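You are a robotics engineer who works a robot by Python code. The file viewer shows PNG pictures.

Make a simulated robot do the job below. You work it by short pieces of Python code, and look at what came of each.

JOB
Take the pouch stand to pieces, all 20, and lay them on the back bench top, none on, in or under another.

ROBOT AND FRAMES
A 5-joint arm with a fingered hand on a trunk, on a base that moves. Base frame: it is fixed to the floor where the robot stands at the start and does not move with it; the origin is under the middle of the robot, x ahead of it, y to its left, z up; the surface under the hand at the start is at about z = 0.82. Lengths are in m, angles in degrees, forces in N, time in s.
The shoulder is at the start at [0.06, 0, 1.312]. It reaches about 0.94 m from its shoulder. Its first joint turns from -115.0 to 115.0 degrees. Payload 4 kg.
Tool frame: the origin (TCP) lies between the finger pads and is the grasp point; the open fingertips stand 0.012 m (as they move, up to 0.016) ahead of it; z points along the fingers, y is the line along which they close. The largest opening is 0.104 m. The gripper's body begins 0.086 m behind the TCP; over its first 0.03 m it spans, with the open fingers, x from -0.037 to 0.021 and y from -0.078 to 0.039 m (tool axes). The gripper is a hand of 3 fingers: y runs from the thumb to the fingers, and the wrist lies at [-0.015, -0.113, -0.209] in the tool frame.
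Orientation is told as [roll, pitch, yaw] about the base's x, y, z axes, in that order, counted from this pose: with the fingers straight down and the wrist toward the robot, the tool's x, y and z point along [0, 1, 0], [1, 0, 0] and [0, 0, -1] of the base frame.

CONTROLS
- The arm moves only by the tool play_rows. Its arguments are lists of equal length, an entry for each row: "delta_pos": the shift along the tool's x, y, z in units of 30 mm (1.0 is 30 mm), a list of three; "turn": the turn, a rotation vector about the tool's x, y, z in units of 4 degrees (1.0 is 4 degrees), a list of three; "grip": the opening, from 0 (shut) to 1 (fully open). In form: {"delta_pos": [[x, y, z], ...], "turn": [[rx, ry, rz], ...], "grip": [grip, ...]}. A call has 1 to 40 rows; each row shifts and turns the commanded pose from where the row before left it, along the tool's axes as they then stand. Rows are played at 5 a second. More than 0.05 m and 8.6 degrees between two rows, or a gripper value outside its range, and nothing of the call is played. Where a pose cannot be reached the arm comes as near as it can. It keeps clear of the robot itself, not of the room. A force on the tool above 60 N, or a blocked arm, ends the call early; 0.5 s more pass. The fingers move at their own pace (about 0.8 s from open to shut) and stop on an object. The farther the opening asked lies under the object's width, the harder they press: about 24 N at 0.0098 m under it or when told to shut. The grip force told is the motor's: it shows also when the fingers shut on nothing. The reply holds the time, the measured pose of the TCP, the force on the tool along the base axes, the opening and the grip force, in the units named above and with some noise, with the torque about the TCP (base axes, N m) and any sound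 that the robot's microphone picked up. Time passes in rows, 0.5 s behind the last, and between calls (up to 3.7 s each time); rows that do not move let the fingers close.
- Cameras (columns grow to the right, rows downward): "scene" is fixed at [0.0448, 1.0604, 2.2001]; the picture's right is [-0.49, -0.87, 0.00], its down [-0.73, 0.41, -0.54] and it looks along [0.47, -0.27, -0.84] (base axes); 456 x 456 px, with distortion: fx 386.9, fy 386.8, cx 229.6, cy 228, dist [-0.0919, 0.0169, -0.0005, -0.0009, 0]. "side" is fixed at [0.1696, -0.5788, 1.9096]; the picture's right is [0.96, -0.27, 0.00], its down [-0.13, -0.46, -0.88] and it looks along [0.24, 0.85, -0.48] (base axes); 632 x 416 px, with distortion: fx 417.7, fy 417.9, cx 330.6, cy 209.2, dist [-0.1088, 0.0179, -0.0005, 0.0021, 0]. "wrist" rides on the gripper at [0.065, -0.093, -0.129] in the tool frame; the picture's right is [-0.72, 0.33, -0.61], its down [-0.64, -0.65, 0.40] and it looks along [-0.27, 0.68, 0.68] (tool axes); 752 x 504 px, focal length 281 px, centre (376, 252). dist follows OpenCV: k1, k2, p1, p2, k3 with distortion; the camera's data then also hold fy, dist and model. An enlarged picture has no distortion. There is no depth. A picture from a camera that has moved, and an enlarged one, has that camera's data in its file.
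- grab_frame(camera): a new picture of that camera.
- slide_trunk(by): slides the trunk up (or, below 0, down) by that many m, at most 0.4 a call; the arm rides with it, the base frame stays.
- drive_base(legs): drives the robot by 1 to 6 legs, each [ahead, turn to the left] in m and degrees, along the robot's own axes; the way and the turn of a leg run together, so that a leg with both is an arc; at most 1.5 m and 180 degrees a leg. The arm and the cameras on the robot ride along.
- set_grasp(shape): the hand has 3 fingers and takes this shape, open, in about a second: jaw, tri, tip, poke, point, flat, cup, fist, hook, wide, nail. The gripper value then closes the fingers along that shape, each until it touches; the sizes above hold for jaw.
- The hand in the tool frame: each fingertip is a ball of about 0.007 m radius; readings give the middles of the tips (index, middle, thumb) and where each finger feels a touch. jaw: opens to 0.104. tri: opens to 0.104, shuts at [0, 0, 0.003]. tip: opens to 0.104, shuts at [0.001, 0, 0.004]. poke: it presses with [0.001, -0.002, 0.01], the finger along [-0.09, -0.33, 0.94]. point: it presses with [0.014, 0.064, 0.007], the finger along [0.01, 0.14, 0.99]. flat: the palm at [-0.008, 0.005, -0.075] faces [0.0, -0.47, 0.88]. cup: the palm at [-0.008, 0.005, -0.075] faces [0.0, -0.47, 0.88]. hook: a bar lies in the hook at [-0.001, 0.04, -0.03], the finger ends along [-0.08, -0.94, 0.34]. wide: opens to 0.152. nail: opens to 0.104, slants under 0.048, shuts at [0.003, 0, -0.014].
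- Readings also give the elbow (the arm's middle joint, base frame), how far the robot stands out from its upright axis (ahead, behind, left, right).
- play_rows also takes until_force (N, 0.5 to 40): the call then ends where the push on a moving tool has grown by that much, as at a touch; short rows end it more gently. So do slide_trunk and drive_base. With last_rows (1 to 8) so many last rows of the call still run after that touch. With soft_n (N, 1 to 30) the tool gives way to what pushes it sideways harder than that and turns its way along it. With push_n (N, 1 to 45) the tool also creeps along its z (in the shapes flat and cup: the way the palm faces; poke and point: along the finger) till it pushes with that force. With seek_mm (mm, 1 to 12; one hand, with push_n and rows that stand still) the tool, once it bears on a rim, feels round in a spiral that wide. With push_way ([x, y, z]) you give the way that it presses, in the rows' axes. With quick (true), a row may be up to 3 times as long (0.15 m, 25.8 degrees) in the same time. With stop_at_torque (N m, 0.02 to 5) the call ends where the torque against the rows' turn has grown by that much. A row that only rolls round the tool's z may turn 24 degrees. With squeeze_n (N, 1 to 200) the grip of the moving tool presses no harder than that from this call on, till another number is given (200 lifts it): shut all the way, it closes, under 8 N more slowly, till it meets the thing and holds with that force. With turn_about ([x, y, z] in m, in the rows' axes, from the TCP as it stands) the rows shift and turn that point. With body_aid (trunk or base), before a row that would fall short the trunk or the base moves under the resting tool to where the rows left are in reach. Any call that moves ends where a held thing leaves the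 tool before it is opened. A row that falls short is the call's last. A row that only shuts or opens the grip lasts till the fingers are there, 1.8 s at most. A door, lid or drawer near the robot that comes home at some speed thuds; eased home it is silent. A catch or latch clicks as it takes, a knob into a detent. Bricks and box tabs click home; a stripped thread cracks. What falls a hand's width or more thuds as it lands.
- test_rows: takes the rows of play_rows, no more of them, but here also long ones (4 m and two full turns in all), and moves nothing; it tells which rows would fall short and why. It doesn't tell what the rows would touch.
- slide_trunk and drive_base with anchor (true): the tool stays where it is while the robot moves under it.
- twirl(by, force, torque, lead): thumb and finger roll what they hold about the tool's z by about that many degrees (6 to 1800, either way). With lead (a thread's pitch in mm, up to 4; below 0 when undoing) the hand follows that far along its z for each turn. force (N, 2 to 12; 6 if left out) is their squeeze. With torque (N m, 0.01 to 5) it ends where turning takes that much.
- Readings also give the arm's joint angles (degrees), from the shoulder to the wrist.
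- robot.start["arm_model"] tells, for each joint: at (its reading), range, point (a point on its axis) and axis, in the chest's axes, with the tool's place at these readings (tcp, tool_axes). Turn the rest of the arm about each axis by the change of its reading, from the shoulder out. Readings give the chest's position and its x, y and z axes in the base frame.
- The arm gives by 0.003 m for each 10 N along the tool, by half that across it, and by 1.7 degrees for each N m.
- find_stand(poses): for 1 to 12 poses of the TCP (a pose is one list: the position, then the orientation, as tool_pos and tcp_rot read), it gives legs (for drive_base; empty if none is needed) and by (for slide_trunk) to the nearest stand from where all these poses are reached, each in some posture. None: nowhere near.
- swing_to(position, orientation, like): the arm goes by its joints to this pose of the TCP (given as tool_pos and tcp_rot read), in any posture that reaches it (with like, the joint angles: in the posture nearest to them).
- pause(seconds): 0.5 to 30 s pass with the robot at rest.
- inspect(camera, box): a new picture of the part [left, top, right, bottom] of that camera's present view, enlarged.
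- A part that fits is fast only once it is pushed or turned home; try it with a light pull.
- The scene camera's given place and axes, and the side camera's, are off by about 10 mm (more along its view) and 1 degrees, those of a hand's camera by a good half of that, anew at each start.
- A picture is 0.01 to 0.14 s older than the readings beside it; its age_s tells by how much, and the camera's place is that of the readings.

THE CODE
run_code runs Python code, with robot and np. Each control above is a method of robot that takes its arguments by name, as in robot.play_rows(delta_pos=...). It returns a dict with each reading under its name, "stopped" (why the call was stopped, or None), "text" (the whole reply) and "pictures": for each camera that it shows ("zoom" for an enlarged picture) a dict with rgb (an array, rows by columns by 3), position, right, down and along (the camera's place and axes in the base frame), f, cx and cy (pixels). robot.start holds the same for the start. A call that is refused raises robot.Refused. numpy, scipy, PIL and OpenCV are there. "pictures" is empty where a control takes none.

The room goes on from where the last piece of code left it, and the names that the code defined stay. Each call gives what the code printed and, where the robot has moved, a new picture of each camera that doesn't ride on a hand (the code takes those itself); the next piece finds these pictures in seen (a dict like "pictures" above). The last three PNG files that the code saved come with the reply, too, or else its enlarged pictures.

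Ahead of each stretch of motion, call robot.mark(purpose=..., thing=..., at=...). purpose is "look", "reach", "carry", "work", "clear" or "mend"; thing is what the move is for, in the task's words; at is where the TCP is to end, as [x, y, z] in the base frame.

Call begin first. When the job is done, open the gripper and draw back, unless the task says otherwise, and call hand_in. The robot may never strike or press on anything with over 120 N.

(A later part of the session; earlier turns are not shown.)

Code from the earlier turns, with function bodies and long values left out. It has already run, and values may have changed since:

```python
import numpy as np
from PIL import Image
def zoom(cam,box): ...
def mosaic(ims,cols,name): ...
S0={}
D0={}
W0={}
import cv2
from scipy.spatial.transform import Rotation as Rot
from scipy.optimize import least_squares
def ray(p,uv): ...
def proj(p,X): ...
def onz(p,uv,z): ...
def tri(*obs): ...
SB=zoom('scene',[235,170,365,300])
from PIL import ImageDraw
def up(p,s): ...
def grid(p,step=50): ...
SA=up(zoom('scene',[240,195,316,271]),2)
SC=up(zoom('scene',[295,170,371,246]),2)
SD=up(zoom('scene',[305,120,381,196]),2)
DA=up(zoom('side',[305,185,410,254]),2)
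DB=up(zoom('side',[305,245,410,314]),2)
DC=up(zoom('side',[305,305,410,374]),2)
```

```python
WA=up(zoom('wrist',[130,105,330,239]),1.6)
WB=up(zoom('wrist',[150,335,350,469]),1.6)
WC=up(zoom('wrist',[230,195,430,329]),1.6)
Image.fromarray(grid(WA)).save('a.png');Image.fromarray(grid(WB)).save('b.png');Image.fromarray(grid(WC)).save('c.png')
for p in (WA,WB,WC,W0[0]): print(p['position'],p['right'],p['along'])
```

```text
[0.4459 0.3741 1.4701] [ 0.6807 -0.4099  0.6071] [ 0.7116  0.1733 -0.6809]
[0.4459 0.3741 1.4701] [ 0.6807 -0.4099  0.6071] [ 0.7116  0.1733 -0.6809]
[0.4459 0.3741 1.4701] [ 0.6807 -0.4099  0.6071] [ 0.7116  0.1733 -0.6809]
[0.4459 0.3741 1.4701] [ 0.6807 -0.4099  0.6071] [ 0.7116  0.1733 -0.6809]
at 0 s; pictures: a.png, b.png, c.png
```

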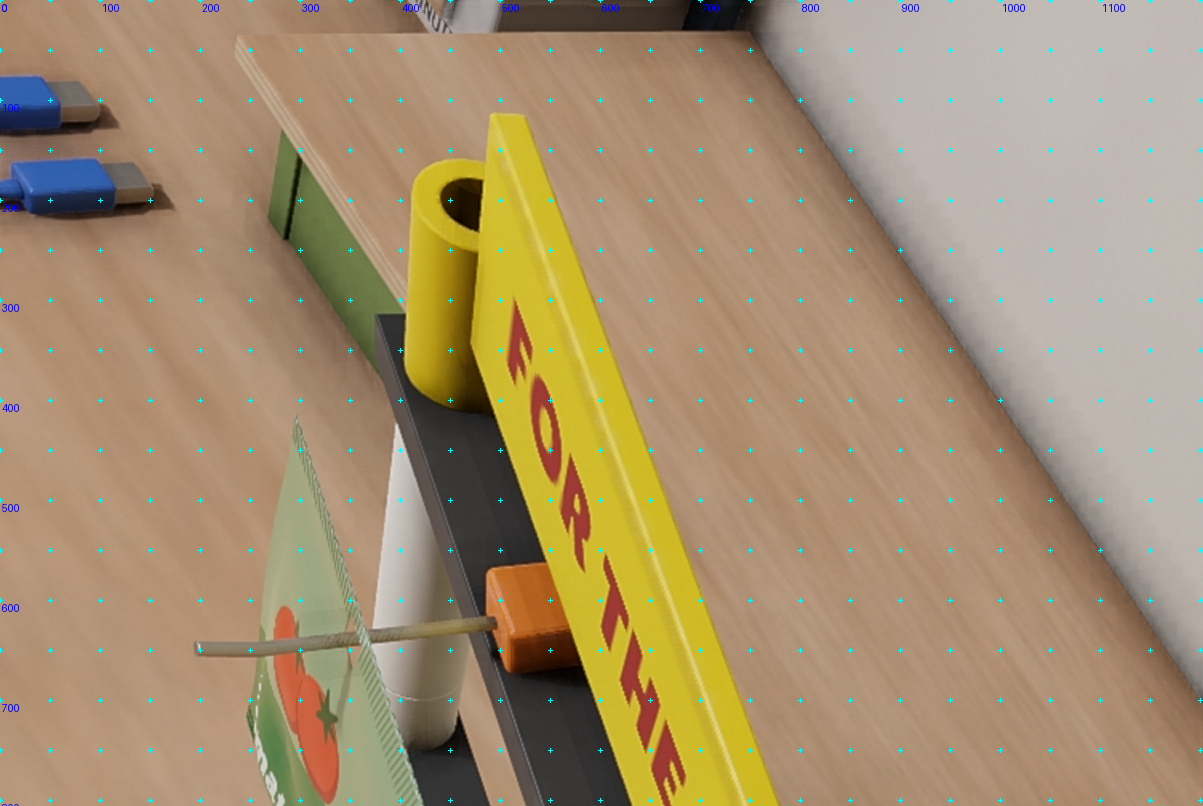

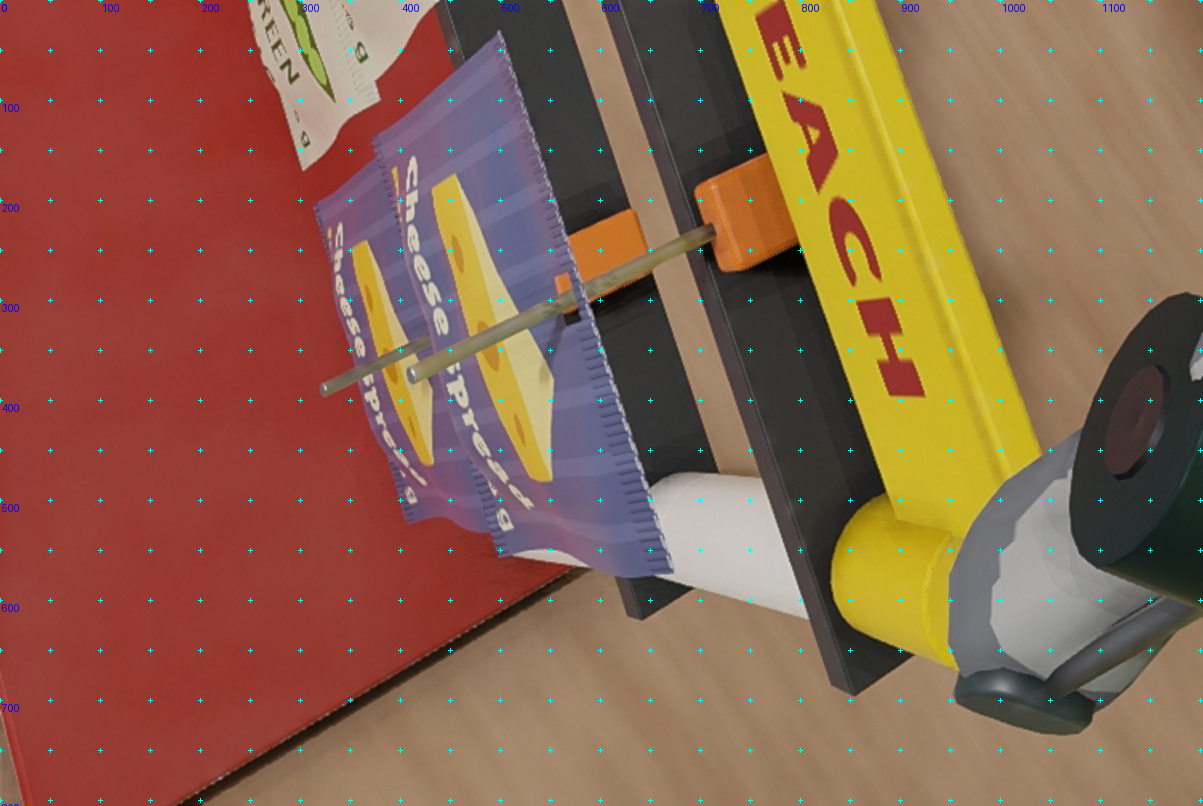

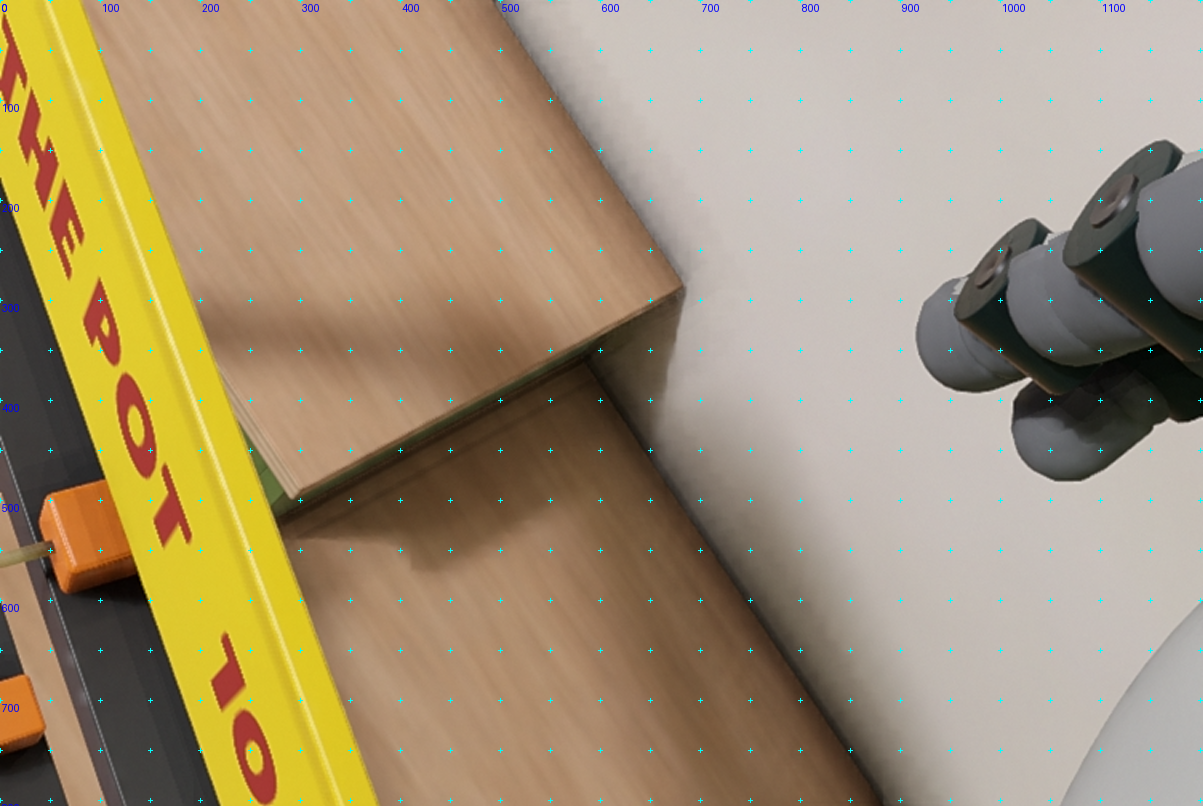

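```python
R0=np.array([[0,1,0],[1,0,0],[0,0,-1]],float).T
def rpy2R(r): return Rot.from_euler('xyz',r,degrees=True).as_matrix()@R0
def R2rpy(R): return Rot.from_matrix(R@R0.T).as_euler('xyz',degrees=True)
st=robot.start
Rs=rpy2R(st['tcp_rot']);ps=np.array(st['tool_pos'])
print(Rs.T, st['arm_model']['tool_axes'])
def camM(p): return np.stack([p['right'],p['down'],p['along']],1)
def corr(p,c):
    q=dict(p);M=camM(p);u,_,vt=np.linalg.svd(M);M=u@vt
    q['position']=np.array(p['position'])+M@c[:3]
    M2=M@Rot.from_rotvec(c[3:6]).as_matrix()
    q['right'],q['down'],q['along']=M2.T
    return q
OBS=[]
def ob(name,*l):
    for p,uv in zip(l[::2],l[1::2]):
        cam='scene' if abs(p['position'][2]-2.2001)<1e-3 else 'side' if abs(p['position'][2]-1.9096)<1e-3 else 'wrist'
        OBS.append((name,cam,{k:v for k,v in p.items() if k!='rgb'},np.array(uv,float)))
W1=W0[1]
ob('slL',SA,(289,341),WA,(475,204));ob('slR',SC,(617,178),DB,(831,305))
ob('hLf',SA,(346,269),WA,(492,115),DA,(425,288));ob('hLb',SA,(337,259),WA,(525,116),DA,(441,285))
ob('hRf',SC,(633,128),DB,(798,171));ob('hRb',SC,(624,116),DB,(820,167))
ob('r2Lft',SA,(240,484),WA,(379,315),DA,(399,501));ob('r2Lfb',SA,(236,502));ob('r2Lbt',SA,(196,409))
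ob('r2Rft',SC,(621,280),DB,(816,517),WB,(853,695));ob('r2Rfb',DB,(818,559),WB,(833,684));ob('r2Rbt',DB,(914,495));ob('r2Rbb',DB,(915,533))
ob('r1Lft',SA,(187,717));ob('r1Lfb',SA,(183,735));ob('r1Lbt',SA,(144,651))
ob('r1Rft',DC,(819,259),WB,(641,620));ob('r1Rfb',DC,(820,297),WB,(628,612));ob('r1Rbt',DC,(909,238));ob('r1Rbb',DC,(909,274))
ob('t2L',SA,(584,485),DA,(313,648),WA,(198,648));ob('t2M',SA,(886,335),DB,(416,121),W1,(221,296));ob('t2R',SC,(510,493),DB,(528,340),WB,(413,375))
ob('t1L',SA,(495,713),DB,(351,345),W1,(131,167));ob('t1M',SA,(771,575),DB,(447,553),W1,(201,410));ob('t1R',SC,(372,737),DB,(556,788),WB,(325,389))
ob('o2L',SA,(493,349),DA,(474,613),WA,(494,623));ob('o2M',SA,(793,205),DB,(583,84),WC,(52,548));ob('o2R',SC,(415,370),DB,(706,298),WB,(713,230))
ob('p2L_TL',SA,(401,467),DA,(354,533),WA,(297,416));ob('p2L_TR',SA,(676,338),DA,(441,698),W1,(269,88));ob('p2L_BL',SA,(356,679),DB,(359,148))
ob('p2M_TL',SA,(707,321),W1,(283,124),DA,(455,718));ob('p2M_TR',SC,(310,492),DB,(552,176),W1,(375,415))
ob('p2R_TL',SC,(337,481),DB,(566,199),WB,(500,31));ob('p2R_TR',SC,(588,359),DB,(677,407),WB,(673,572));ob('p2R_BL',SC,(252,696),WB,(373,140));ob('p2R_BR',SC,(487,580),DB,(668,775),WB,(499,556))
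ob('p1L_TL',SA,(327,703),DB,(388,233));ob('p1M_TR',SA,(849,444),DB,(580,620));ob('p1M_BR',SA,(779,627),DC,(574,221),WB,(303,170))
ob('p1R_TL',SC,(212,727),DB,(591,645));ob('p1R_TR',SC,(442,613),DC,(696,146));ob('p1R_BL',SC,(146,907),WB,(315,206));ob('p1R_BR',DC,(686,469),WB,(407,523))
ob('bFL',SB,(108,439),DB,(107,618),W0[3],(56,255));ob('bFR',SB,(376,294),DC,(428,768),W0[3],(118,491));ob('bBL',SA,(46,792))
ob('riFR',SA,(228,328),DB,(1002,526),WC,(300,490));ob('riBR',S0[0],(298,120),WC,(682,286));ob('riFL',WA,(239,36),DA,(318,599),S0[0],(160,400));ob('riBL',WA,(750,31),DA,(779,464))
KN={}
for n,t in zip(['idx0','mid0','th0'],st['fingertips']): KN[n]=ps+Rs@np.array(t)
ob('th0',SD,(657,610),DA,(585,443));ob('idx0',SD,(208,478),DA,(843,245),WC,(968,335));ob('mid0',DA,(904,270),WC,(1065,428))
PN=['x0','y0','yaw','sl_b','sl_z','h_b','h_a','h_z','r_b','r_a','r2t','r1t','rth','pitch','tip_a','tip_dz','root_a','root_dz','bF','bB','b_b','b_z']
P0=np.array([.57,.47,0,.16,1.19,.15,.003,1.21,.175,.014,1.14,.99,.012,.09,-.07,.015,-.013,.012,-.11,.04,.175,.83])
def model(P):
    g=dict(zip(PN,P));m={}
    for s,sg in (('L',1),('R',-1)):
        m['sl'+s]=(0,sg*g['sl_b'],g['sl_z'])
        m['h'+s+'f']=(-g['h_a'],sg*g['h_b'],g['h_z']);m['h'+s+'b']=(g['h_a'],sg*g['h_b'],g['h_z'])
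        for t in '12':
            for f,fs in (('f',-1),('b',1)):
                m['r'+t+s+f+'t']=(fs*g['r_a'],sg*g['r_b'],g['r'+t+'t']);m['r'+t+s+f+'b']=(fs*g['r_a'],sg*g['r_b'],g['r'+t+'t']-g['rth'])
        m['bF'+s]=(g['bF'],sg*g['b_b'],g['b_z']);m['bB'+s]=(g['bB'],sg*g['b_b'],g['b_z'])
    for s,sg in (('L',1),('M',0),('R',-1)):
        for t in '12':
            m['t'+t+s]=(g['tip_a'],sg*g['pitch'],g['r'+t+'t']+g['tip_dz']);m['o'+t+s]=(g['root_a'],sg*g['pitch'],g['r'+t+'t']+g['root_dz'])
    c,s=np.cos(g['yaw']),np.sin(g['yaw'])
    return {k:np.array([g['x0']+c*a-s*b,g['y0']+s*a+c*b,z]) for k,(a,b,z) in m.items()}
CAMS=['scene','side','wrist']
def fit(verbose=True):
    global CC,PP,PTS
    m0=model(P0)
    free=sorted({o[0] for o in OBS}-set(m0)-set(KN))
    X0=[tri(*[(o[2],o[3]) for o in OBS if o[0]==n])[0] for n in free]
    def unpack(x):
        cc={c:x[6*i:6*i+6] for i,c in enumerate(CAMS)};P=x[18:18+len(PN)]
        m=model(P);m.update(KN);m.update(dict(zip(free,x[18+len(PN):].reshape(-1,3))));return cc,P,m
    def res(x,det=False):
        cc,P,m=unpack(x);r=[]
        for n,c,p,uv in OBS:
            q=corr(p,cc[c]);d=np.linalg.norm(m[n]-q['position'])
            e=(proj(q,m[n])[0]-uv)/p['f']*d
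            sg=0.0005+2*d/p['f']*0.5+(0.0005 if n in KN else 0)
            r+=list(e/sg)
            if det and np.linalg.norm(e)>0.0015: print(n,c,e*1000)
        for c,k in zip(CAMS,(1,1,.55)):
            r+=list(cc[c][:3]/(np.array([.007,.007,.012])*k))+list(cc[c][3:]/(np.radians(.7)*k))
        return np.array(r)
    s=least_squares(res,np.concatenate([np.zeros(18),P0,np.ravel(X0)]),loss='soft_l1',x_scale=0.01)
    CC,PP,PTS=unpack(s.x)
    if verbose:
        res(s.x,True);cov=np.linalg.inv(s.jac.T@s.jac);sd=np.sqrt(np.diag(cov))
        for c in CAMS: print(c,CC[c][:3]*1000,np.degrees(CC[c][3:]))
        print({k:(round(v,4),round(e,4)) for k,v,e in zip(PN,PP.tolist(),sd[18:].tolist())})
    return free
free=fit()
def toS(X):
    c,s=np.cos(PP[2]),np.sin(PP[2]);d=np.array(X)[:2]-PP[:2];return np.array([c*d[0]+s*d[1],-s*d[0]+c*d[1],X[2]])
for n in free: print(n,PTS[n],toS(PTS[n]))
```

```text
[[-0.5707  0.8211  0.0087]
 [ 0.8211  0.5707 -0.0017]
 [-0.0064  0.0062 -1.    ]] [[-0.5703, 0.8214, 0.0098], [0.8214, 0.5703, -0.0001], [-0.0056, 0.008, -1.0]]
hLb scene [-1.4477 -0.876 ]
hRf side [2.2984 0.1725]
r2Lft wrist [-2.2921  0.0575]
r2Lft side [-1.9516 -0.0634]
r2Lbt scene [1.1042 2.3967]
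r2Rfb wrist [-1.759   0.6528]
r2Rbt side [-2.3334  0.1274]
r2Rbb side [-2.4029  1.1974]
r1Rfb wrist [0.9403 1.2252]
r1Rbt side [-1.3867 -0.9822]
bFL wrist [-1.2171 -1.8137]
bFR scene [-0.9804  2.3492]
bFR wrist [ 9.2516 67.4597]
bBL scene [ 2.8911 -0.6081]
riFL scene [-0.4047 -6.2663]
th0 scene [-1.9344  3.0588]
th0 side [-0.98    2.8197]
idx0 scene [ 1.5037 -0.5518]
mid0 side [ 0.9656 -2.7786]
mid0 wrist [ 0.4446 -2.1138]
scene [-41.6021 -79.8629   0.128 ] [-4.2549  2.5118 -1.0478]
side [ 50.5182 -16.3744   6.5554] [-0.7472 -1.6792  3.8391]
wrist [ 15.3363 -11.3305   4.145 ] [-1.631  -4.4162  1.4068]
{'x0': (0.5562, 0.0015), 'y0': (0.4657, 0.0014), 'yaw': (-0.0159, 0.0148), 'sl_b': (0.1655, 0.0014), 'sl_z': (1.1932, 0.0019), 'h_b': (0.1559, 0.0013), 'h_a': (0.0023, 0.0004), 'h_z': (1.2263, 0.0016), 'r_b': (0.1793, 0.0014), 'r_a': (0.0115, 0.0004), 'r2t': (1.1432, 0.0021), 'r1t': (0.9928, 0.0032), 'rth': (0.0131, 0.0009), 'pitch': (0.1, 0.0008), 'tip_a': (-0.0576, 0.0006), 'tip_dz': (0.0084, 0.0007), 'root_a': (-0.0103, 0.0004), 'root_dz': (0.0079, 0.0006), 'bF': (-0.1282, 0.0013), 'bB': (0.0352, 0.0018), 'b_b': (0.1838, 0.0015), 'b_z': (0.8485, 0.0044)}
p1L_TL [0.5259 0.6103 1.0064] [-0.0326  0.1441  1.0064]
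p1M_BR [0.5154 0.4212 0.8896] [-0.0401 -0.0451  0.8896]
p1M_TR [0.5226 0.4214 1.0071] [-0.0329 -0.0448  1.0071]
p1R_BL [0.5154 0.4106 0.8901] [-0.04   -0.0557  0.8901]
p1R_BR [0.5137 0.3222 0.8892] [-0.0403 -0.1441  0.8892]
p1R_TL [0.5227 0.4116 1.0064] [-0.0327 -0.0546  1.0064]
p1R_TR [0.521  0.3219 1.0067] [-0.0329 -0.1444  1.0067]
p2L_BL [0.5183 0.6108 1.0397] [-0.0402  0.1445  1.0397]
p2L_TL [0.526  0.6106 1.1573] [-0.0325  0.1444  1.1573]
p2L_TR [0.5243 0.5216 1.156 ] [-0.0329  0.0554  1.156 ]
p2M_TL [0.5248 0.5105 1.1557] [-0.0322  0.0443  1.1557]
p2M_TR [0.5225 0.4215 1.1572] [-0.033  -0.0448  1.1572]
p2R_BL [0.5154 0.4109 1.0381] [-0.04   -0.0555  1.0381]
p2R_BR [0.5134 0.322  1.0401] [-0.0406 -0.1444  1.0401]
p2R_TL [0.5227 0.4114 1.1562] [-0.0327 -0.0549  1.1562]
p2R_TR [0.5207 0.3215 1.1566] [-0.0332 -0.1447  1.1566]
riBL [0.7946 0.9875 0.9046] [0.23   0.5255 0.9046]
riBR [0.8924 0.5729 0.8908] [0.3344 0.1126 0.8908]
riFL [0.5957 0.9436 0.9175] [0.0318 0.4785 0.9175]
riFR [0.6925 0.5272 0.9045] [0.1353 0.0637 0.9045]
at 0 s; pictures: none, as the robot has not moved
```

```python
for n,c,p,uv in OBS:
    if n in KN: print(n,c,proj(p,KN[n])[0],uv, p['f'])
print(proj(WB,KN['th0']))
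OBS=[o for o in OBS if not (o[0]=='bFR' and o[1]=='wrist') and not (o[0]=='riFL' and o[1]=='scene')]
OBS_all=list(OBS)
OBS=[o for o in OBS_all if o[0] not in KN]
free=fit()
for n,c,p,uv in OBS_all:
    if n in KN: print(n,c,proj(corr(p,CC[c]),KN[n])[0],uv)
```

```text
th0 scene [685.1136 605.7617] [657. 610.] 4463.2
th0 side [642.7798 459.7212] [585. 443.] 5005.0
idx0 scene [238.6512 478.9605] [208. 478.] 4463.2
idx0 side [904.2018 271.0625] [843. 245.] 5005.0
idx0 wrist [963.0623 297.0729] [968. 335.] 1690.7200000000003
mid0 side [965.2482 290.6515] [904. 270.] 5005.0
mid0 wrist [1054.5244  370.8273] [1065.  428.] 1690.7200000000003
[[1074.0088  451.2155]]
hLb scene [-1.3949 -0.8813]
hRf side [2.3468 0.1113]
hRb side [1.5128 0.065 ]
r2Lft wrist [-2.4671  0.0569]
r2Lft side [-1.9516  0.1368]
r2Lbt scene [1.1201 2.1674]
r2Rft scene [0.6805 1.3955]
r2Rfb wrist [-1.6929  0.6924]
r2Rbt side [-2.0673  0.0304]
r2Rbb side [-2.1273  1.1304]
r1Rfb wrist [1.1135 1.1871]
bFL wrist [-1.2528 -2.6722]
bFR scene [-0.8438  1.827 ]
bBL scene [ 2.5427 -0.5945]
scene [ -3.3501 -47.4867  -0.74  ] [-4.2262  2.0199 -1.999 ]
side [36.0637 -3.0832 12.9486] [-0.7041 -2.6341  3.3429]
wrist [-10.4913   2.1012 -17.3828] [-1.0522 -4.8641  0.6713]
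{'x0': (0.518, 0.0171), 'y0': (0.4609, 0.0081), 'yaw': (0.0026, 0.0169), 'sl_b': (0.1633, 0.002), 'sl_z': (1.1905, 0.0124), 'h_b': (0.1539, 0.0018), 'h_a': (0.0023, 0.0004), 'h_z': (1.2231, 0.0121), 'r_b': (0.1769, 0.0021), 'r_a': (0.0115, 0.0004), 'r2t': (1.1412, 0.0129), 'r1t': (0.9931, 0.0145), 'rth': (0.0129, 0.0008), 'pitch': (0.0986, 0.0012), 'tip_a': (-0.0569, 0.0008), 'tip_dz': (0.0084, 0.0007), 'root_a': (-0.0102, 0.0004), 'root_dz': (0.0079, 0.0006), 'bF': (-0.1264, 0.0018), 'bB': (0.0344, 0.0018), 'b_b': (0.1817, 0.0023), 'b_z': (0.8514, 0.0162)}
th0 scene [559.1538 516.5572] [657. 610.]
th0 side [724.8388 396.9933] [585. 443.]
idx0 scene [124.4636 366.0741] [208. 478.]
idx0 side [990.6555 188.7765] [843. 245.]
idx0 wrist [1180.3996  250.2522] [968. 335.]
mid0 side [1053.2112  205.1313] [904. 270.]
mid0 wrist [1266.056   318.6603] [1065.  428.]
at 0 s; pictures: none, as the robot has not moved
```

```python
PN=['x0','y0','yaw','sl_b','sl_dz','h_b','h_a','h_dz','r_b','r_a','r2t','r1t','rth','pitch','tip_a','tip_dz','root_a','root_dz','bF','bB','b_b','b_z','a1','b1','a2','b2','tl1','tl2','tlh','ah','bh','yw1','yw2','ywh']
P0=np.array([.59,.47,0,.165,.05,.155,.003,.083,.18,.012,1.14,.99,.012,.1,-.058,.008,-.01,.008,-.128,.04,.18,.83,0,0,0,0,0,0,0,0,0,0,0,0])
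def model(P):
    g=dict(zip(PN,P));m={}
    def T(t,v):
        if t=='h': o=np.array([g['a2']+g['ah'],g['b2']+g['bh'],g['r2t']]);tl=g['tlh']
        else: o=np.array([g['a'+t],g['b'+t],g['r'+t+'t']]);tl=g['tl'+t]
        c,s=np.cos(tl),np.sin(tl);a,b,z=v;a,z=c*a+s*z,-s*a+c*z
        y=g['yw'+t];return o+np.array([a-y*b,b+y*a,z])
    for s,sg in (('L',1),('R',-1)):
        m['sl'+s]=T('h',(0,sg*g['sl_b'],g['sl_dz']))
        m['h'+s+'f']=T('h',(-g['h_a'],sg*g['h_b'],g['h_dz']));m['h'+s+'b']=T('h',(g['h_a'],sg*g['h_b'],g['h_dz']))
        for t in '12':
            for f,fs in (('f',-1),('b',1)):
                m['r'+t+s+f+'t']=T(t,(fs*g['r_a'],sg*g['r_b'],0));m['r'+t+s+f+'b']=T(t,(fs*g['r_a'],sg*g['r_b'],-g['rth']))
        m['bF'+s]=(g['bF'],sg*g['b_b'],g['b_z']);m['bB'+s]=(g['bB'],sg*g['b_b'],g['b_z'])
    for s,sg in (('L',1),('M',0),('R',-1)):
        for t in '12':
            m['t'+t+s]=T(t,(g['tip_a'],sg*g['pitch'],g['tip_dz']));m['o'+t+s]=T(t,(g['root_a'],sg*g['pitch'],g['root_dz']))
    c,s=np.cos(g['yaw']),np.sin(g['yaw'])
    return {k:np.array([g['x0']+c*a-s*b,g['y0']+s*a+c*b,z]) for k,(a,b,z) in m.items()}
def fit(verbose=True):
    global CC,PP,PTS,G
    m0=model(P0)
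    free=sorted({o[0] for o in OBS}-set(m0)-set(KN))
    X0=[tri(*[(o[2],o[3]) for o in OBS if o[0]==n])[0] for n in free]
    def unpack(x):
        cc={c:x[6*i:6*i+6] for i,c in enumerate(CAMS)};P=x[18:18+len(PN)]
        m=model(P);m.update(KN);m.update(dict(zip(free,x[18+len(PN):].reshape(-1,3))));return cc,P,m
    def res(x,det=False):
        cc,P,m=unpack(x);r=[];g=dict(zip(PN,P));cache={}
        for n,c,p,uv in OBS:
            key=(c,p['f'],p['cx'],p['cy'],tuple(p['position']))
            if key not in cache: cache[key]=corr(p,cc[c])
            q=cache[key];d=np.linalg.norm(m[n]-q['position'])
            e=(proj(q,m[n])[0]-uv)/p['f']*d
            sg=0.0005+d/p['f']+(0.0005 if n in KN else 0)
            r+=list(e/sg)
            if det and np.linalg.norm(e)>0.0015: print(n,c,e*1000)
        for c,k in zip(CAMS,(1,1,.55)):
            r+=list(cc[c][:3]/(np.array([.007,.007,.012])*k))+list(cc[c][3:]/(np.radians(.7)*k))
        r+=[(g['bB']-0.04)/0.001,g['ah']/.002,g['bh']/.002]
        zs=np.array([m[k][2] for k in ('riFR','riBR','riFL','riBL')]);r+=list((zs-zs.mean())/0.001)
        return np.array(r)
    s=least_squares(res,np.concatenate([np.zeros(18),P0,np.ravel(X0)]),loss='soft_l1',x_scale=0.01)
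    CC,PP,PTS=unpack(s.x);G=dict(zip(PN,PP))
    if verbose:
        res(s.x,True);cov=np.linalg.inv(s.jac.T@s.jac);sd=np.sqrt(np.diag(cov))
        for c in CAMS: print(c,CC[c][:3]*1000,np.degrees(CC[c][3:]))
        print({k:(round(v,4),round(e,4)) for k,v,e in zip(PN,PP.tolist(),sd[18:].tolist())})
    return free
OBS=list(OBS_all)
free=fit()
for n in free: print(n,PTS[n],toS(PTS[n]))
```

```text
bFR scene [0.0278 2.7577]
th0 side [-0.8755 -1.417 ]
idx0 side [0.318  1.5552]
mid0 wrist [ 0.0017 -1.5465]
scene [ 2.5577 -8.523  -1.7938] [-0.3509  0.1891  0.2217]
side [2.0638 7.4755 3.0877] [ 0.0931  0.6025 -0.3103]
wrist [-0.2045 -4.6476  5.3282] [ 0.273  -0.1282  0.4114]
{'x0': (0.6003, 0.0031), 'y0': (0.4643, 0.0017), 'yaw': (-0.0171, 0.0052), 'sl_b': (0.1648, 0.0012), 'sl_dz': (0.0507, 0.0009), 'h_b': (0.1546, 0.001), 'h_a': (0.0024, 0.0002), 'h_dz': (0.0844, 0.0009), 'r_b': (0.1789, 0.0011), 'r_a': (0.0125, 0.0002), 'r2t': (1.1402, 0.0017), 'r1t': (0.9865, 0.0027), 'rth': (0.0129, 0.0007), 'pitch': (0.0997, 0.0007), 'tip_a': (-0.0593, 0.0006), 'tip_dz': (0.01, 0.0012), 'root_a': (-0.0121, 0.0005), 'root_dz': (0.0086, 0.0006), 'bF': (-0.1304, 0.0019), 'bB': (0.04, 0.001), 'b_b': (0.184, 0.0013), 'b_z': (0.8317, 0.0039), 'a1': (-0.013, 0.0019), 'b1': (0.0002, 0.0008), 'a2': (-0.0254, 0.0023), 'b2': (0.0002, 0.001), 'tl1': (-0.0555, 0.0216), 'tl2': (-0.1156, 0.0219), 'tlh': (-0.1098, 0.0139), 'ah': (-0.0012, 0.001), 'bh': (-0.0002, 0.0004), 'yw1': (0.0013, 0.0032), 'yw2': (0.0011, 0.003), 'ywh': (0.0013, 0.0032)}
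p1L_TL [0.5544 0.6095 0.9991] [-0.0483  0.1444  0.9991]
p1M_BR [0.5542 0.4204 0.8803] [-0.0453 -0.0446  0.8803]
p1M_TR [0.5512 0.4207 1.    ] [-0.0483 -0.0445  1.    ]
p1R_BL [0.5542 0.4098 0.8808] [-0.0452 -0.0553  0.8808]
p1R_BR [0.5526 0.321  0.8802] [-0.0452 -0.1441  0.8802]
p1R_TL [0.5514 0.4109 0.9993] [-0.048  -0.0542  0.9993]
p1R_TR [0.5499 0.3212 0.9994] [-0.048  -0.1439  0.9994]
p2L_BL [0.5439 0.6099 1.0321] [-0.0589  0.1446  1.0321]
p2L_TL [0.5413 0.6094 1.1516] [-0.0614  0.1441  1.1516]
p2L_TR [0.5398 0.5207 1.1504] [-0.0615  0.0553  1.1504]
p2M_TL [0.5403 0.5096 1.1502] [-0.0607  0.0443  1.1502]
p2M_TR [0.538  0.4209 1.1517] [-0.0615 -0.0445  1.1517]
p2R_BL [0.5412 0.4103 1.031 ] [-0.0581 -0.055   1.031 ]
p2R_BR [0.5393 0.3213 1.0326] [-0.0585 -0.144   1.0326]
p2R_TL [0.5383 0.4109 1.1507] [-0.0611 -0.0545  1.1507]
p2R_TR [0.5365 0.3214 1.1509] [-0.0613 -0.144   1.1509]
riBL [0.8366 0.9973 0.9104] [0.2272 0.5369 0.9104]
riBR [0.9331 0.5738 0.9106] [0.3309 0.1151 0.9106]
riFL [0.6331 0.9484 0.9105] [0.0245 0.4846 0.9105]
riFR [0.7304 0.5269 0.91  ] [0.129  0.0648 0.91  ]
at 0 s; pictures: none, as the robot has not moved
```

```python
def cal(p):
    cam='scene' if abs(p['position'][2]-2.2001)<1e-3 else 'side' if abs(p['position'][2]-1.9096)<1e-3 else 'wrist'
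    return corr(p,CC[cam])
def ortho(p,z,xr=(0.2,1.2),yr=(-0.4,1.1),s=800,step=0.1):
    q=cal(p);W=int((yr[1]-yr[0])*s);H=int((xr[1]-xr[0])*s)
    yy,xx=np.meshgrid(yr[1]-np.arange(W)/s,xr[1]-np.arange(H)/s)
    uv=proj(q,np.stack([xx.ravel(),yy.ravel(),np.full(xx.size,z)],1)).reshape(H,W,2).astype(np.float32)
    im=Image.fromarray(cv2.remap(p['rgb'],uv[...,0],uv[...,1],cv2.INTER_CUBIC));d=ImageDraw.Draw(im)
    for x in np.arange(np.ceil(xr[0]/step)*step,xr[1],step):
        d.text((2,(xr[1]-x)*s),'%.2f'%x,fill=(0,255,255))
        for y in np.arange(np.ceil(yr[0]/step)*step,yr[1],step):
            u,v=(yr[1]-y)*s,(xr[1]-x)*s;d.line([u-3,v,u+3,v],fill=(0,255,255));d.line([u,v-3,u,v+3],fill=(0,255,255))
    for y in np.arange(np.ceil(yr[0]/step)*step,yr[1],step): d.text(((yr[1]-y)*s,2),'%.2f'%y,fill=(0,255,255))
    return im
big=zoom('scene',[150,100,440,390]);ortho(big,0.82).save('a.png')
fl=up(zoom('scene',[290,230,456,440]),2);Image.fromarray(grid(fl)).save('b.png')
sh=up(zoom('scene',[230,0,456,226]),2);Image.fromarray(grid(sh)).save('c.png')
for n,p,uv in [('bench FR',S0[1],(846-456,218)),('bench BR',S0[1],(594-456,54)),('front edge',S0[2],(150,828-456)),('front edge',S0[2],(400,575-456)),('blue cable',S0[2],(75,820-456)),('blue cable',S0[2],(10,735-456)),('blue plug',S0[0],(172,436)),('wall',S0[1],(2,155))]:
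    print(n,onz(cal(p),uv,0.82))
print('riser leg foot',tri((cal(DB),(1010,711)),(cal(SA),(163,452))))
```

```text
bench FR [ 0.5764 -0.2722  0.82  ]
bench BR [ 1.1024 -0.1482  0.82  ]
front edge [0.2865 0.8223 0.82  ]
front edge [0.4069 0.328  0.82  ]
blue cable [0.3417 0.899  0.82  ]
blue cable [0.4785 0.9196 0.82  ]
blue plug [0.6133 0.9475 0.82  ]
wall [1.0187 0.2163 0.82  ]
riser leg foot (array([0.7449, 0.5389, 0.821 ]), [0.0013, 0.0013])
at 0 s; pictures: a.png, b.png, c.png
```

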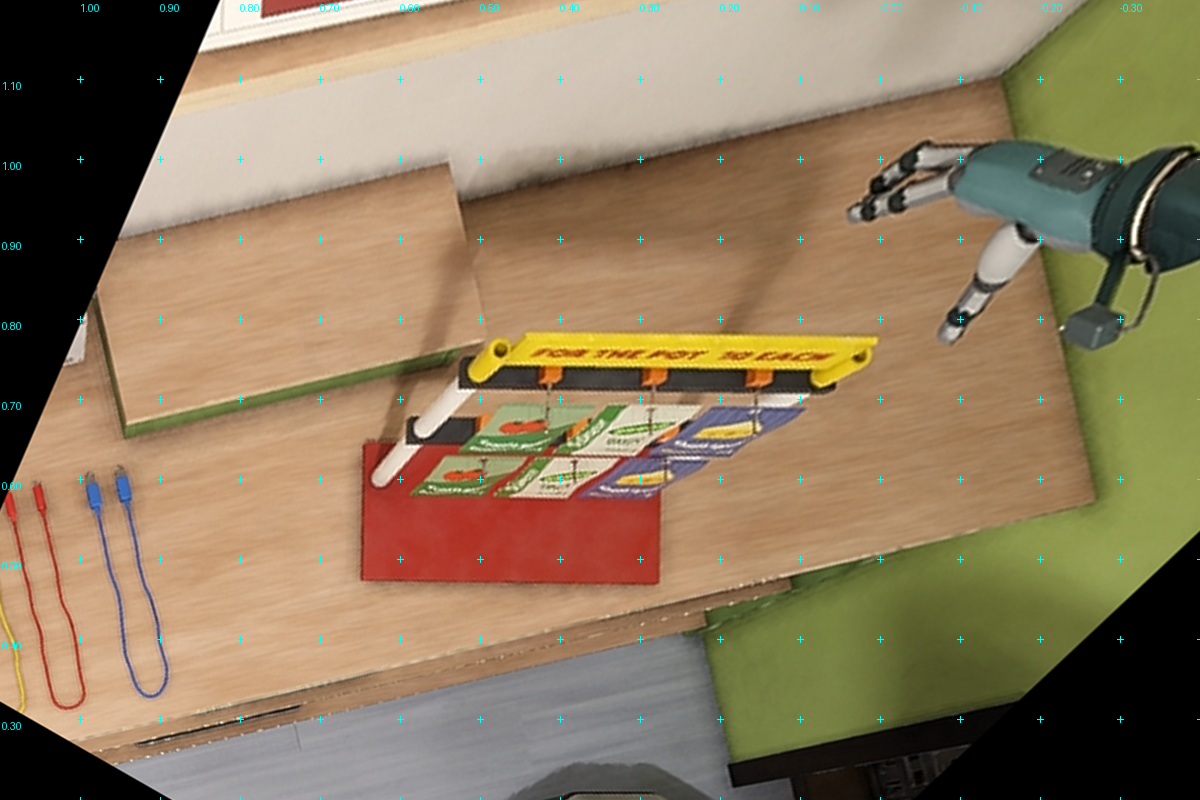

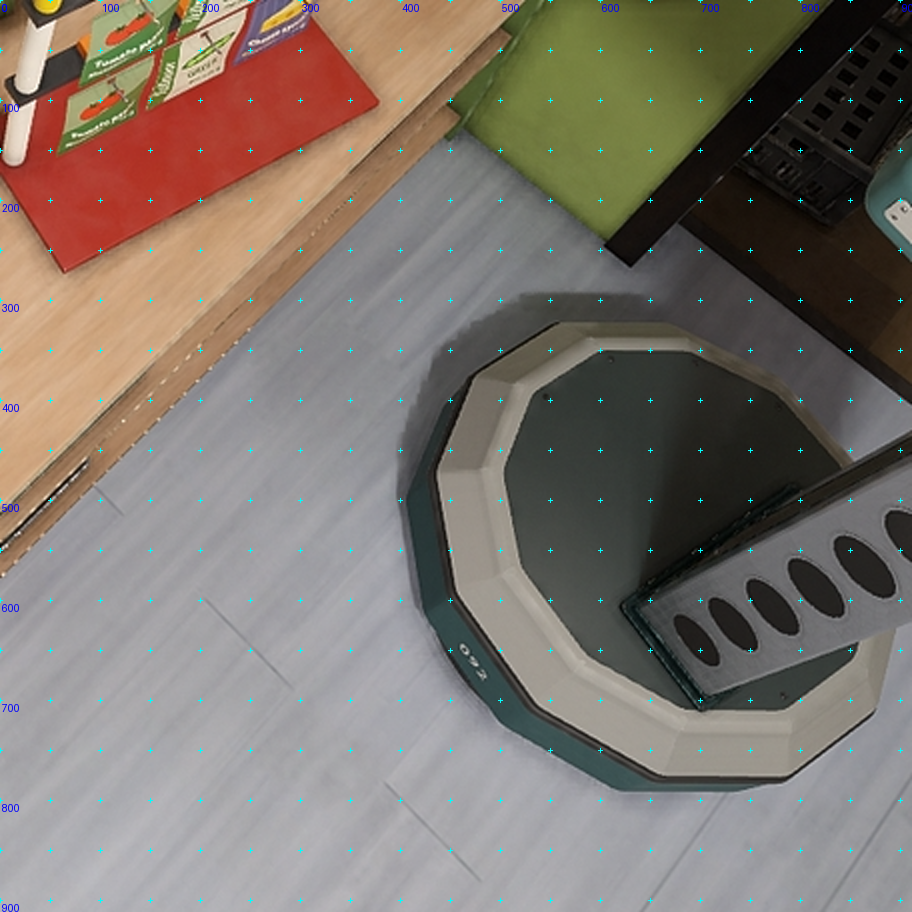

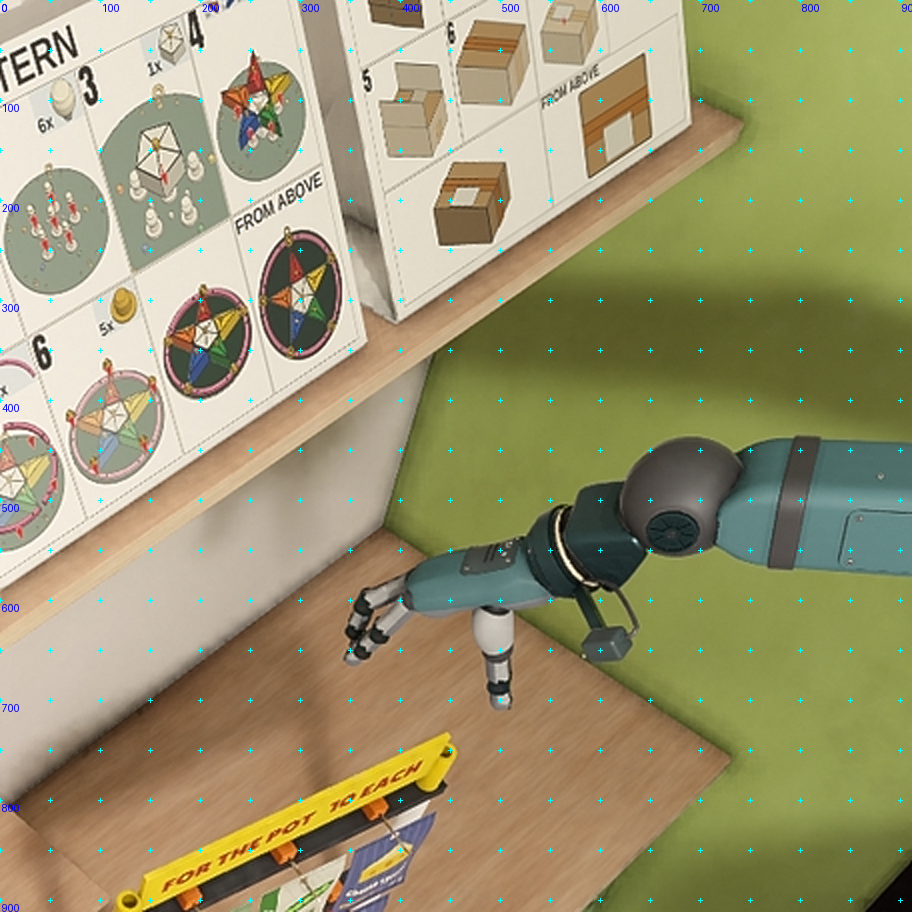

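```python
for uv in [(460,128),(605,243),(631,266),(680,222),(910,402)]: print('floor',onz(cal(fl),uv,0))
for z in (0.1,0.15,0.2):
    P=np.array([onz(cal(fl),uv,z) for uv in [(560,322),(470,375),(432,470),(453,600),(535,708),(660,780),(785,780),(875,710)]]);print(z,np.round(np.hypot(P[:,0],P[:,1]),3))
# bench frame
BO=np.array([0.5764,-0.2722]);ang=np.radians(13.4);BV=np.array([np.cos(ang),np.sin(ang)]);BU=np.array([-np.sin(ang),np.cos(ang)])
def toB(X): d=np.asarray(X)[...,:2]-BO;return np.stack([d@BU,d@BV],-1)
def fromB(u,v): return BO+u*BU+v*BV
for n,X in [('BR',(1.1024,-.1482)),('fe',(.2865,.8223)),('fe',(.4069,.328)),('cable',(.3417,.899)),('cable',(.4785,.9196)),('wall',(1.0187,.2163)),('riFR',PTS['riFR']),('riBR',PTS['riBR']),('riFL',PTS['riFL']),('bFR',PTS['bFR']),('bBR',PTS['bBR']),('bFL',PTS['bFL']),('bBL',PTS['bBL']),('robot',(0,0))]: print(n,toB(X))
o,d=ray(cal(sh),(743,120));t=-toB(o)[0]/(d[:2]@BU);X=o+t*d;print('shelf corner on wall',X,toB(X))
WS=zoom('wrist',[460,0,752,260]);Image.fromarray(grid(WS)).save('a.png')
AM=st['arm_model']
JI=[0,1,3,5,6]
AT=np.array(AM['at']);PT=np.array(AM['point']);AX=np.array(AM['axis'])
def fk_chest(q):
    R=np.eye(3);t=np.zeros(3);pts=[]
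    for i in JI:
        a=AX[i]/np.linalg.norm(AX[i]);Ri=Rot.from_rotvec(a*np.radians(q[i]-AT[i])).as_matrix()
        pts.append(R@PT[i]+t)
        t=t+R@(PT[i]-Ri@PT[i]);R=R@Ri
    M=np.array(AM['tool_axes']).T;u,_,vt=np.linalg.svd(M)
    return R@np.array(AM['tcp'])+t,R@(u@vt),pts
p,R,pts=fk_chest(np.zeros(7));print(p,R,np.array(pts))
M=np.array(AM['tool_axes']).T
print('wrist in tool',M.T@(PT[5]-AM['tcp']),'roll axis',M.T@AX[6],'roll pt',M.T@(PT[6]-AM['tcp']))
print(np.linalg.norm(PT[3]-PT[1]),np.linalg.norm(PT[5]-PT[3]))
print(robot.test_rows(delta_pos=[[0,0,1]],turn=[[0,0,0]],grip=[1])['text'])
print(robot.test_rows(delta_pos=[[1,0,1],[1,0,1]],turn=[[0,0,2],[0,0,2]],grip=[1,1]))
```

```text
floor [ 0.6217 -0.264   0.    ]
floor [ 0.3621 -0.3253  0.    ]
floor [ 0.315  -0.3331  0.    ]
floor [ 0.3313 -0.4483  0.    ]
floor [-0.0367 -0.5313  0.    ]
0.1 [0.316 0.296 0.273 0.26  0.253 0.266 0.284 0.304]
0.15 [0.3   0.294 0.283 0.278 0.271 0.275 0.28  0.287]
0.2 [0.287 0.294 0.295 0.296 0.289 0.286 0.279 0.272]
BR [-0.0013  0.5404]
fe [ 1.1319 -0.0284]
fe [ 0.6231 -0.0258]
cable [1.1937 0.0431]
cable [1.182 0.181]
wall [0.3727 0.5435]
riFR [0.7417 0.335 ]
riBR [0.7403 0.5431]
riFL [1.1743 0.338 ]
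bFR [0.565  0.0219]
bBR [0.5227 0.187 ]
bFL [0.9216 0.1133]
bBL [0.8793 0.2784]
robot [ 0.3984 -0.4976]
shelf corner on wall [ 0.8702 -0.2022  1.4701] [-0.      0.3021]
[0.0952 0.0148 0.9295] [[ 0.0001 -0.7987  0.6018]
 [ 1.      0.     -0.0001]
 [ 0.0001  0.6018  0.7987]] [[ 0.06   -0.0002 -0.0999]
 [ 0.06   -0.0002  0.0001]
 [ 0.0973 -0.0002  0.3394]
 [ 0.0599 -0.0003  0.6941]
 [ 0.0599 -0.0003  0.764 ]]
wrist in tool [-0.0151 -0.1135 -0.2093] roll axis [-0.0001  0.6019  0.7987] roll pt [-0.0152 -0.0714 -0.1534]
0.3413620658479791 0.35661898435164663
every row is in reach
fingertips at the last pose, as now bent (base frame): [[0.602, 0.413, 1.307], [0.613, 0.4, 1.306], [0.51, 0.341, 1.308]]
{'stopped': None, 'text': "would fall short: row 1, 2 (row 1: the arm can't take that pose from this posture; short by 0.033 m and 7.0 degrees; no clear posture reaches the last pose from here; it does with the tool turned by [7.0, 13.0, 0.0] degrees about the base axes; with body_aid the robot looks for a place from which the rows are in reach)\nfingertips at the last pose, as now bent (base frame): [[0.58, 0.451, 1.278], [0.587, 0.435, 1.277], [0.472, 0.408, 1.279]]", 'would fall short': "row 1, 2 (row 1: the arm can't take that pose from this posture; short by 0.033 m and 7.0 degrees; no clear posture reaches the last pose from here; it does with the tool turned by [7.0, 13.0, 0.0] degrees about the base axes; with body_aid the robot looks for a place from which the rows are in reach)", 'fingertips at the last pose, as now bent (base frame)': [[0.58, 0.451, 1.278], [0.587, 0.435, 1.277], [0.472, 0.408, 1.279]], 'pictures': {}}
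at 0 s; pictures: scene, side, a.png
```

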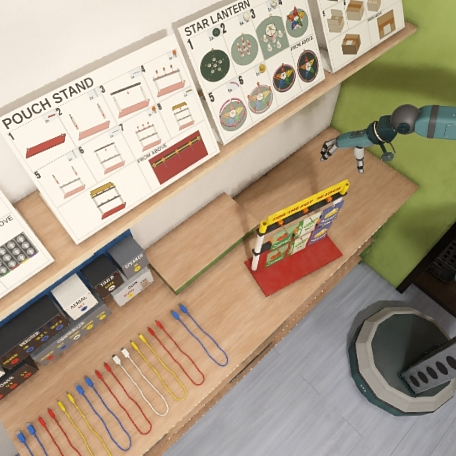

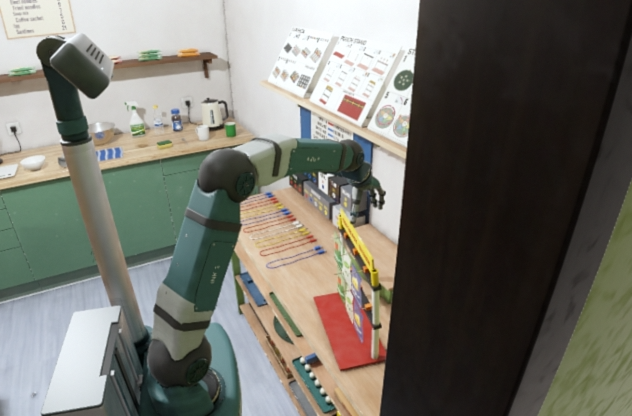

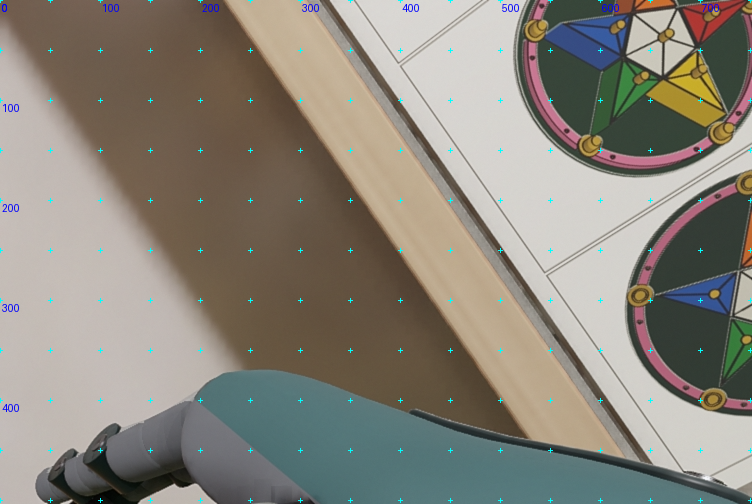

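```python
import time
for n,a,b in [('idx dist',(238,460),(830,205)),('idx mid',(290,410),(812,128)),('mid dist',(212,398),(920,213)),('mid mid',(240,318),(925,110)),('th dist',(652,566),(592,350)),('th mid',(648,472),(617,200)),('th base',(638,345),(632,45))]:
    X,e=tri((cal(SD),a),(cal(DA),b));print(n,Rs.T@(X-ps),e)
HB=up(zoom('side',[300,125,420,225]),2);Image.fromarray(grid(HB)).save('a.png')
HS=up(zoom('scene',[315,90,435,210]),2);Image.fromarray(grid(HS)).save('b.png')
WT=np.array([-0.0151,-0.1135,-0.2093]);RA=np.array([0,0.6019,0.7986]);RA/=np.linalg.norm(RA)
_,RZ,_=fk_chest(np.zeros(7))
L1=np.hypot(.0373,.3393);A1=np.arctan2(.0373,.3393);L2=np.hypot(.0374,.3547);A2=np.arctan2(-.0374,.3547)
def Rz(a): return Rot.from_euler('z',a,degrees=True).as_matrix()
def Ry(a): return Rot.from_euler('y',a,degrees=True).as_matrix()
def ori(psi,beta,rho): return Rz(psi)@Ry(180-beta)@Rz(rho)@RZ     # beta: roll axis from straight down, outward positive
SH=np.array([0.0602,-0.0002,1.3118]);HEAD=0.0
def pose(p,beta,rho,S=None):
    S=SH if S is None else S
    w=ori(0,beta,rho)@WT;d=np.asarray(p)[:2]-S[:2];r=np.linalg.norm(d)
    psi=np.degrees(np.arctan2(d[1],d[0])+np.arcsin(w[1]/r))
    return ori(psi,beta,rho),psi
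def joints(p,beta,rho,S=None):
    S=SH if S is None else S
    R,psi=pose(p,beta,rho,S);W=np.asarray(p)+R@WT-S;r=np.hypot(W[0],W[1]);D=np.hypot(r,W[2])
    c=(D*D-L1*L1-L2*L2)/(2*L1*L2)
    if c>1: return None,None,D
    e=np.arccos(c);t=np.arctan2(r,W[2])-np.arctan2(L2*np.sin(e),L1+L2*np.cos(e))
    q2=np.degrees(t-A1);q4=np.degrees(e+A1-A2);q6=180-beta-q2-q4
    E=S+L1*np.array([np.sin(t)*np.cos(np.radians(psi)),np.sin(t)*np.sin(np.radians(psi)),np.cos(t)])
    return np.array([-(psi-HEAD),q2,0,q4,0,q6,rho]),E,D
q,E,D=joints(ps,37,0.9);print(q,E,D,R2rpy(pose(ps,37,.9)[0]))
q,E,D=joints([.7,.1,.9],20,-70);pp,RR,_=fk_chest(q);print(q,pp+[0.0002,-0.0002,1.3118],np.abs(RR-pose([.7,.1,.9],20,-70)[0]).max())
def solve_y(p,y,x0=(45,-40),S=None):
    y=np.asarray(y,float);y=y/np.linalg.norm(y)
    s=least_squares(lambda x:pose(p,x[0],x[1],S)[0][:,1]-y,x0);return s.x,np.linalg.norm(s.fun)
for S in ([.06,0,1.2],[.17,.03,1.2],[.15,.15,1.2],[.12,.25,1.2]):
    S=np.array(S)
    for p in ([.54,.34,1.14],[.57,.464,1.2],[.54,.54,1.14]):
        x,e=solve_y(p,[1,0,0],S=S);R,psi=pose(p,*x,S);print(S,p,x,round(psi),'tilt',np.degrees(np.arcsin(R[1,2])).round())
```

```text
idx dist [ 0.0077  0.0521 -0.0101] [0.0007, 0.0007]
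idx mid [ 0.009   0.0433 -0.0337] [0.0008, 0.0008]
mid dist [-0.0104  0.0647 -0.0095] [0.0002, 0.0002]
mid mid [-0.0106  0.0633 -0.0381] [0.0003, 0.0003]
th dist [ 0.0029 -0.0531 -0.0162] [0.0013, 0.0013]
th mid [ 0.0057 -0.043  -0.0489] [0.0018, 0.0018]
th base [ 0.008  -0.032  -0.0849] [0.0018, 0.0018]
[-35.4542  21.4799   0.      85.0438   0.      36.4764   0.9   ] [0.1897 0.092  1.6139] 0.5620740124005927 [ 0.5334  0.0004 34.7366]
[-11.3807  72.498    0.      67.5811   0.      19.9209 -70.    ] [0.6999 0.0998 0.9002] 0.0002077506847938393
[0.06 0.   1.2 ] [0.54, 0.34, 1.14] [45.1594 41.4725] 32 tilt 28.0
[0.06 0.   1.2 ] [0.57, 0.464, 1.2] [50.9517 52.325 ] 39 tilt 38.0
[0.06 0.   1.2 ] [0.54, 0.54, 1.14] [58.865  62.9269] 45 tilt 50.0
[0.17 0.03 1.2 ] [0.54, 0.34, 1.14] [47.796  46.8993] 36 tilt 33.0
[0.17 0.03 1.2 ] [0.57, 0.464, 1.2] [56.2483 59.7707] 44 tilt 46.0
[0.17 0.03 1.2 ] [0.54, 0.54, 1.14] [71.3991 75.3118] 51 tilt 66.0
[0.15 0.15 1.2 ] [0.54, 0.34, 1.14] [40.4771 28.0055] 22 tilt 18.0
[0.15 0.15 1.2 ] [0.57, 0.464, 1.2] [45.8156 42.9204] 33 tilt 29.0
[0.15 0.15 1.2 ] [0.54, 0.54, 1.14] [52.9814 55.3792] 41 tilt 41.0
[0.12 0.25 1.2 ] [0.54, 0.34, 1.14] [37.5595 11.5272] 9 tilt 7.0
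[0.12 0.25 1.2 ] [0.57, 0.464, 1.2] [40.4677 27.9697] 22 tilt 18.0
[0.12 0.25 1.2 ] [0.54, 0.54, 1.14] [44.4636 39.8527] 31 tilt 27.0
at 0 s; pictures: a.png, b.png
```

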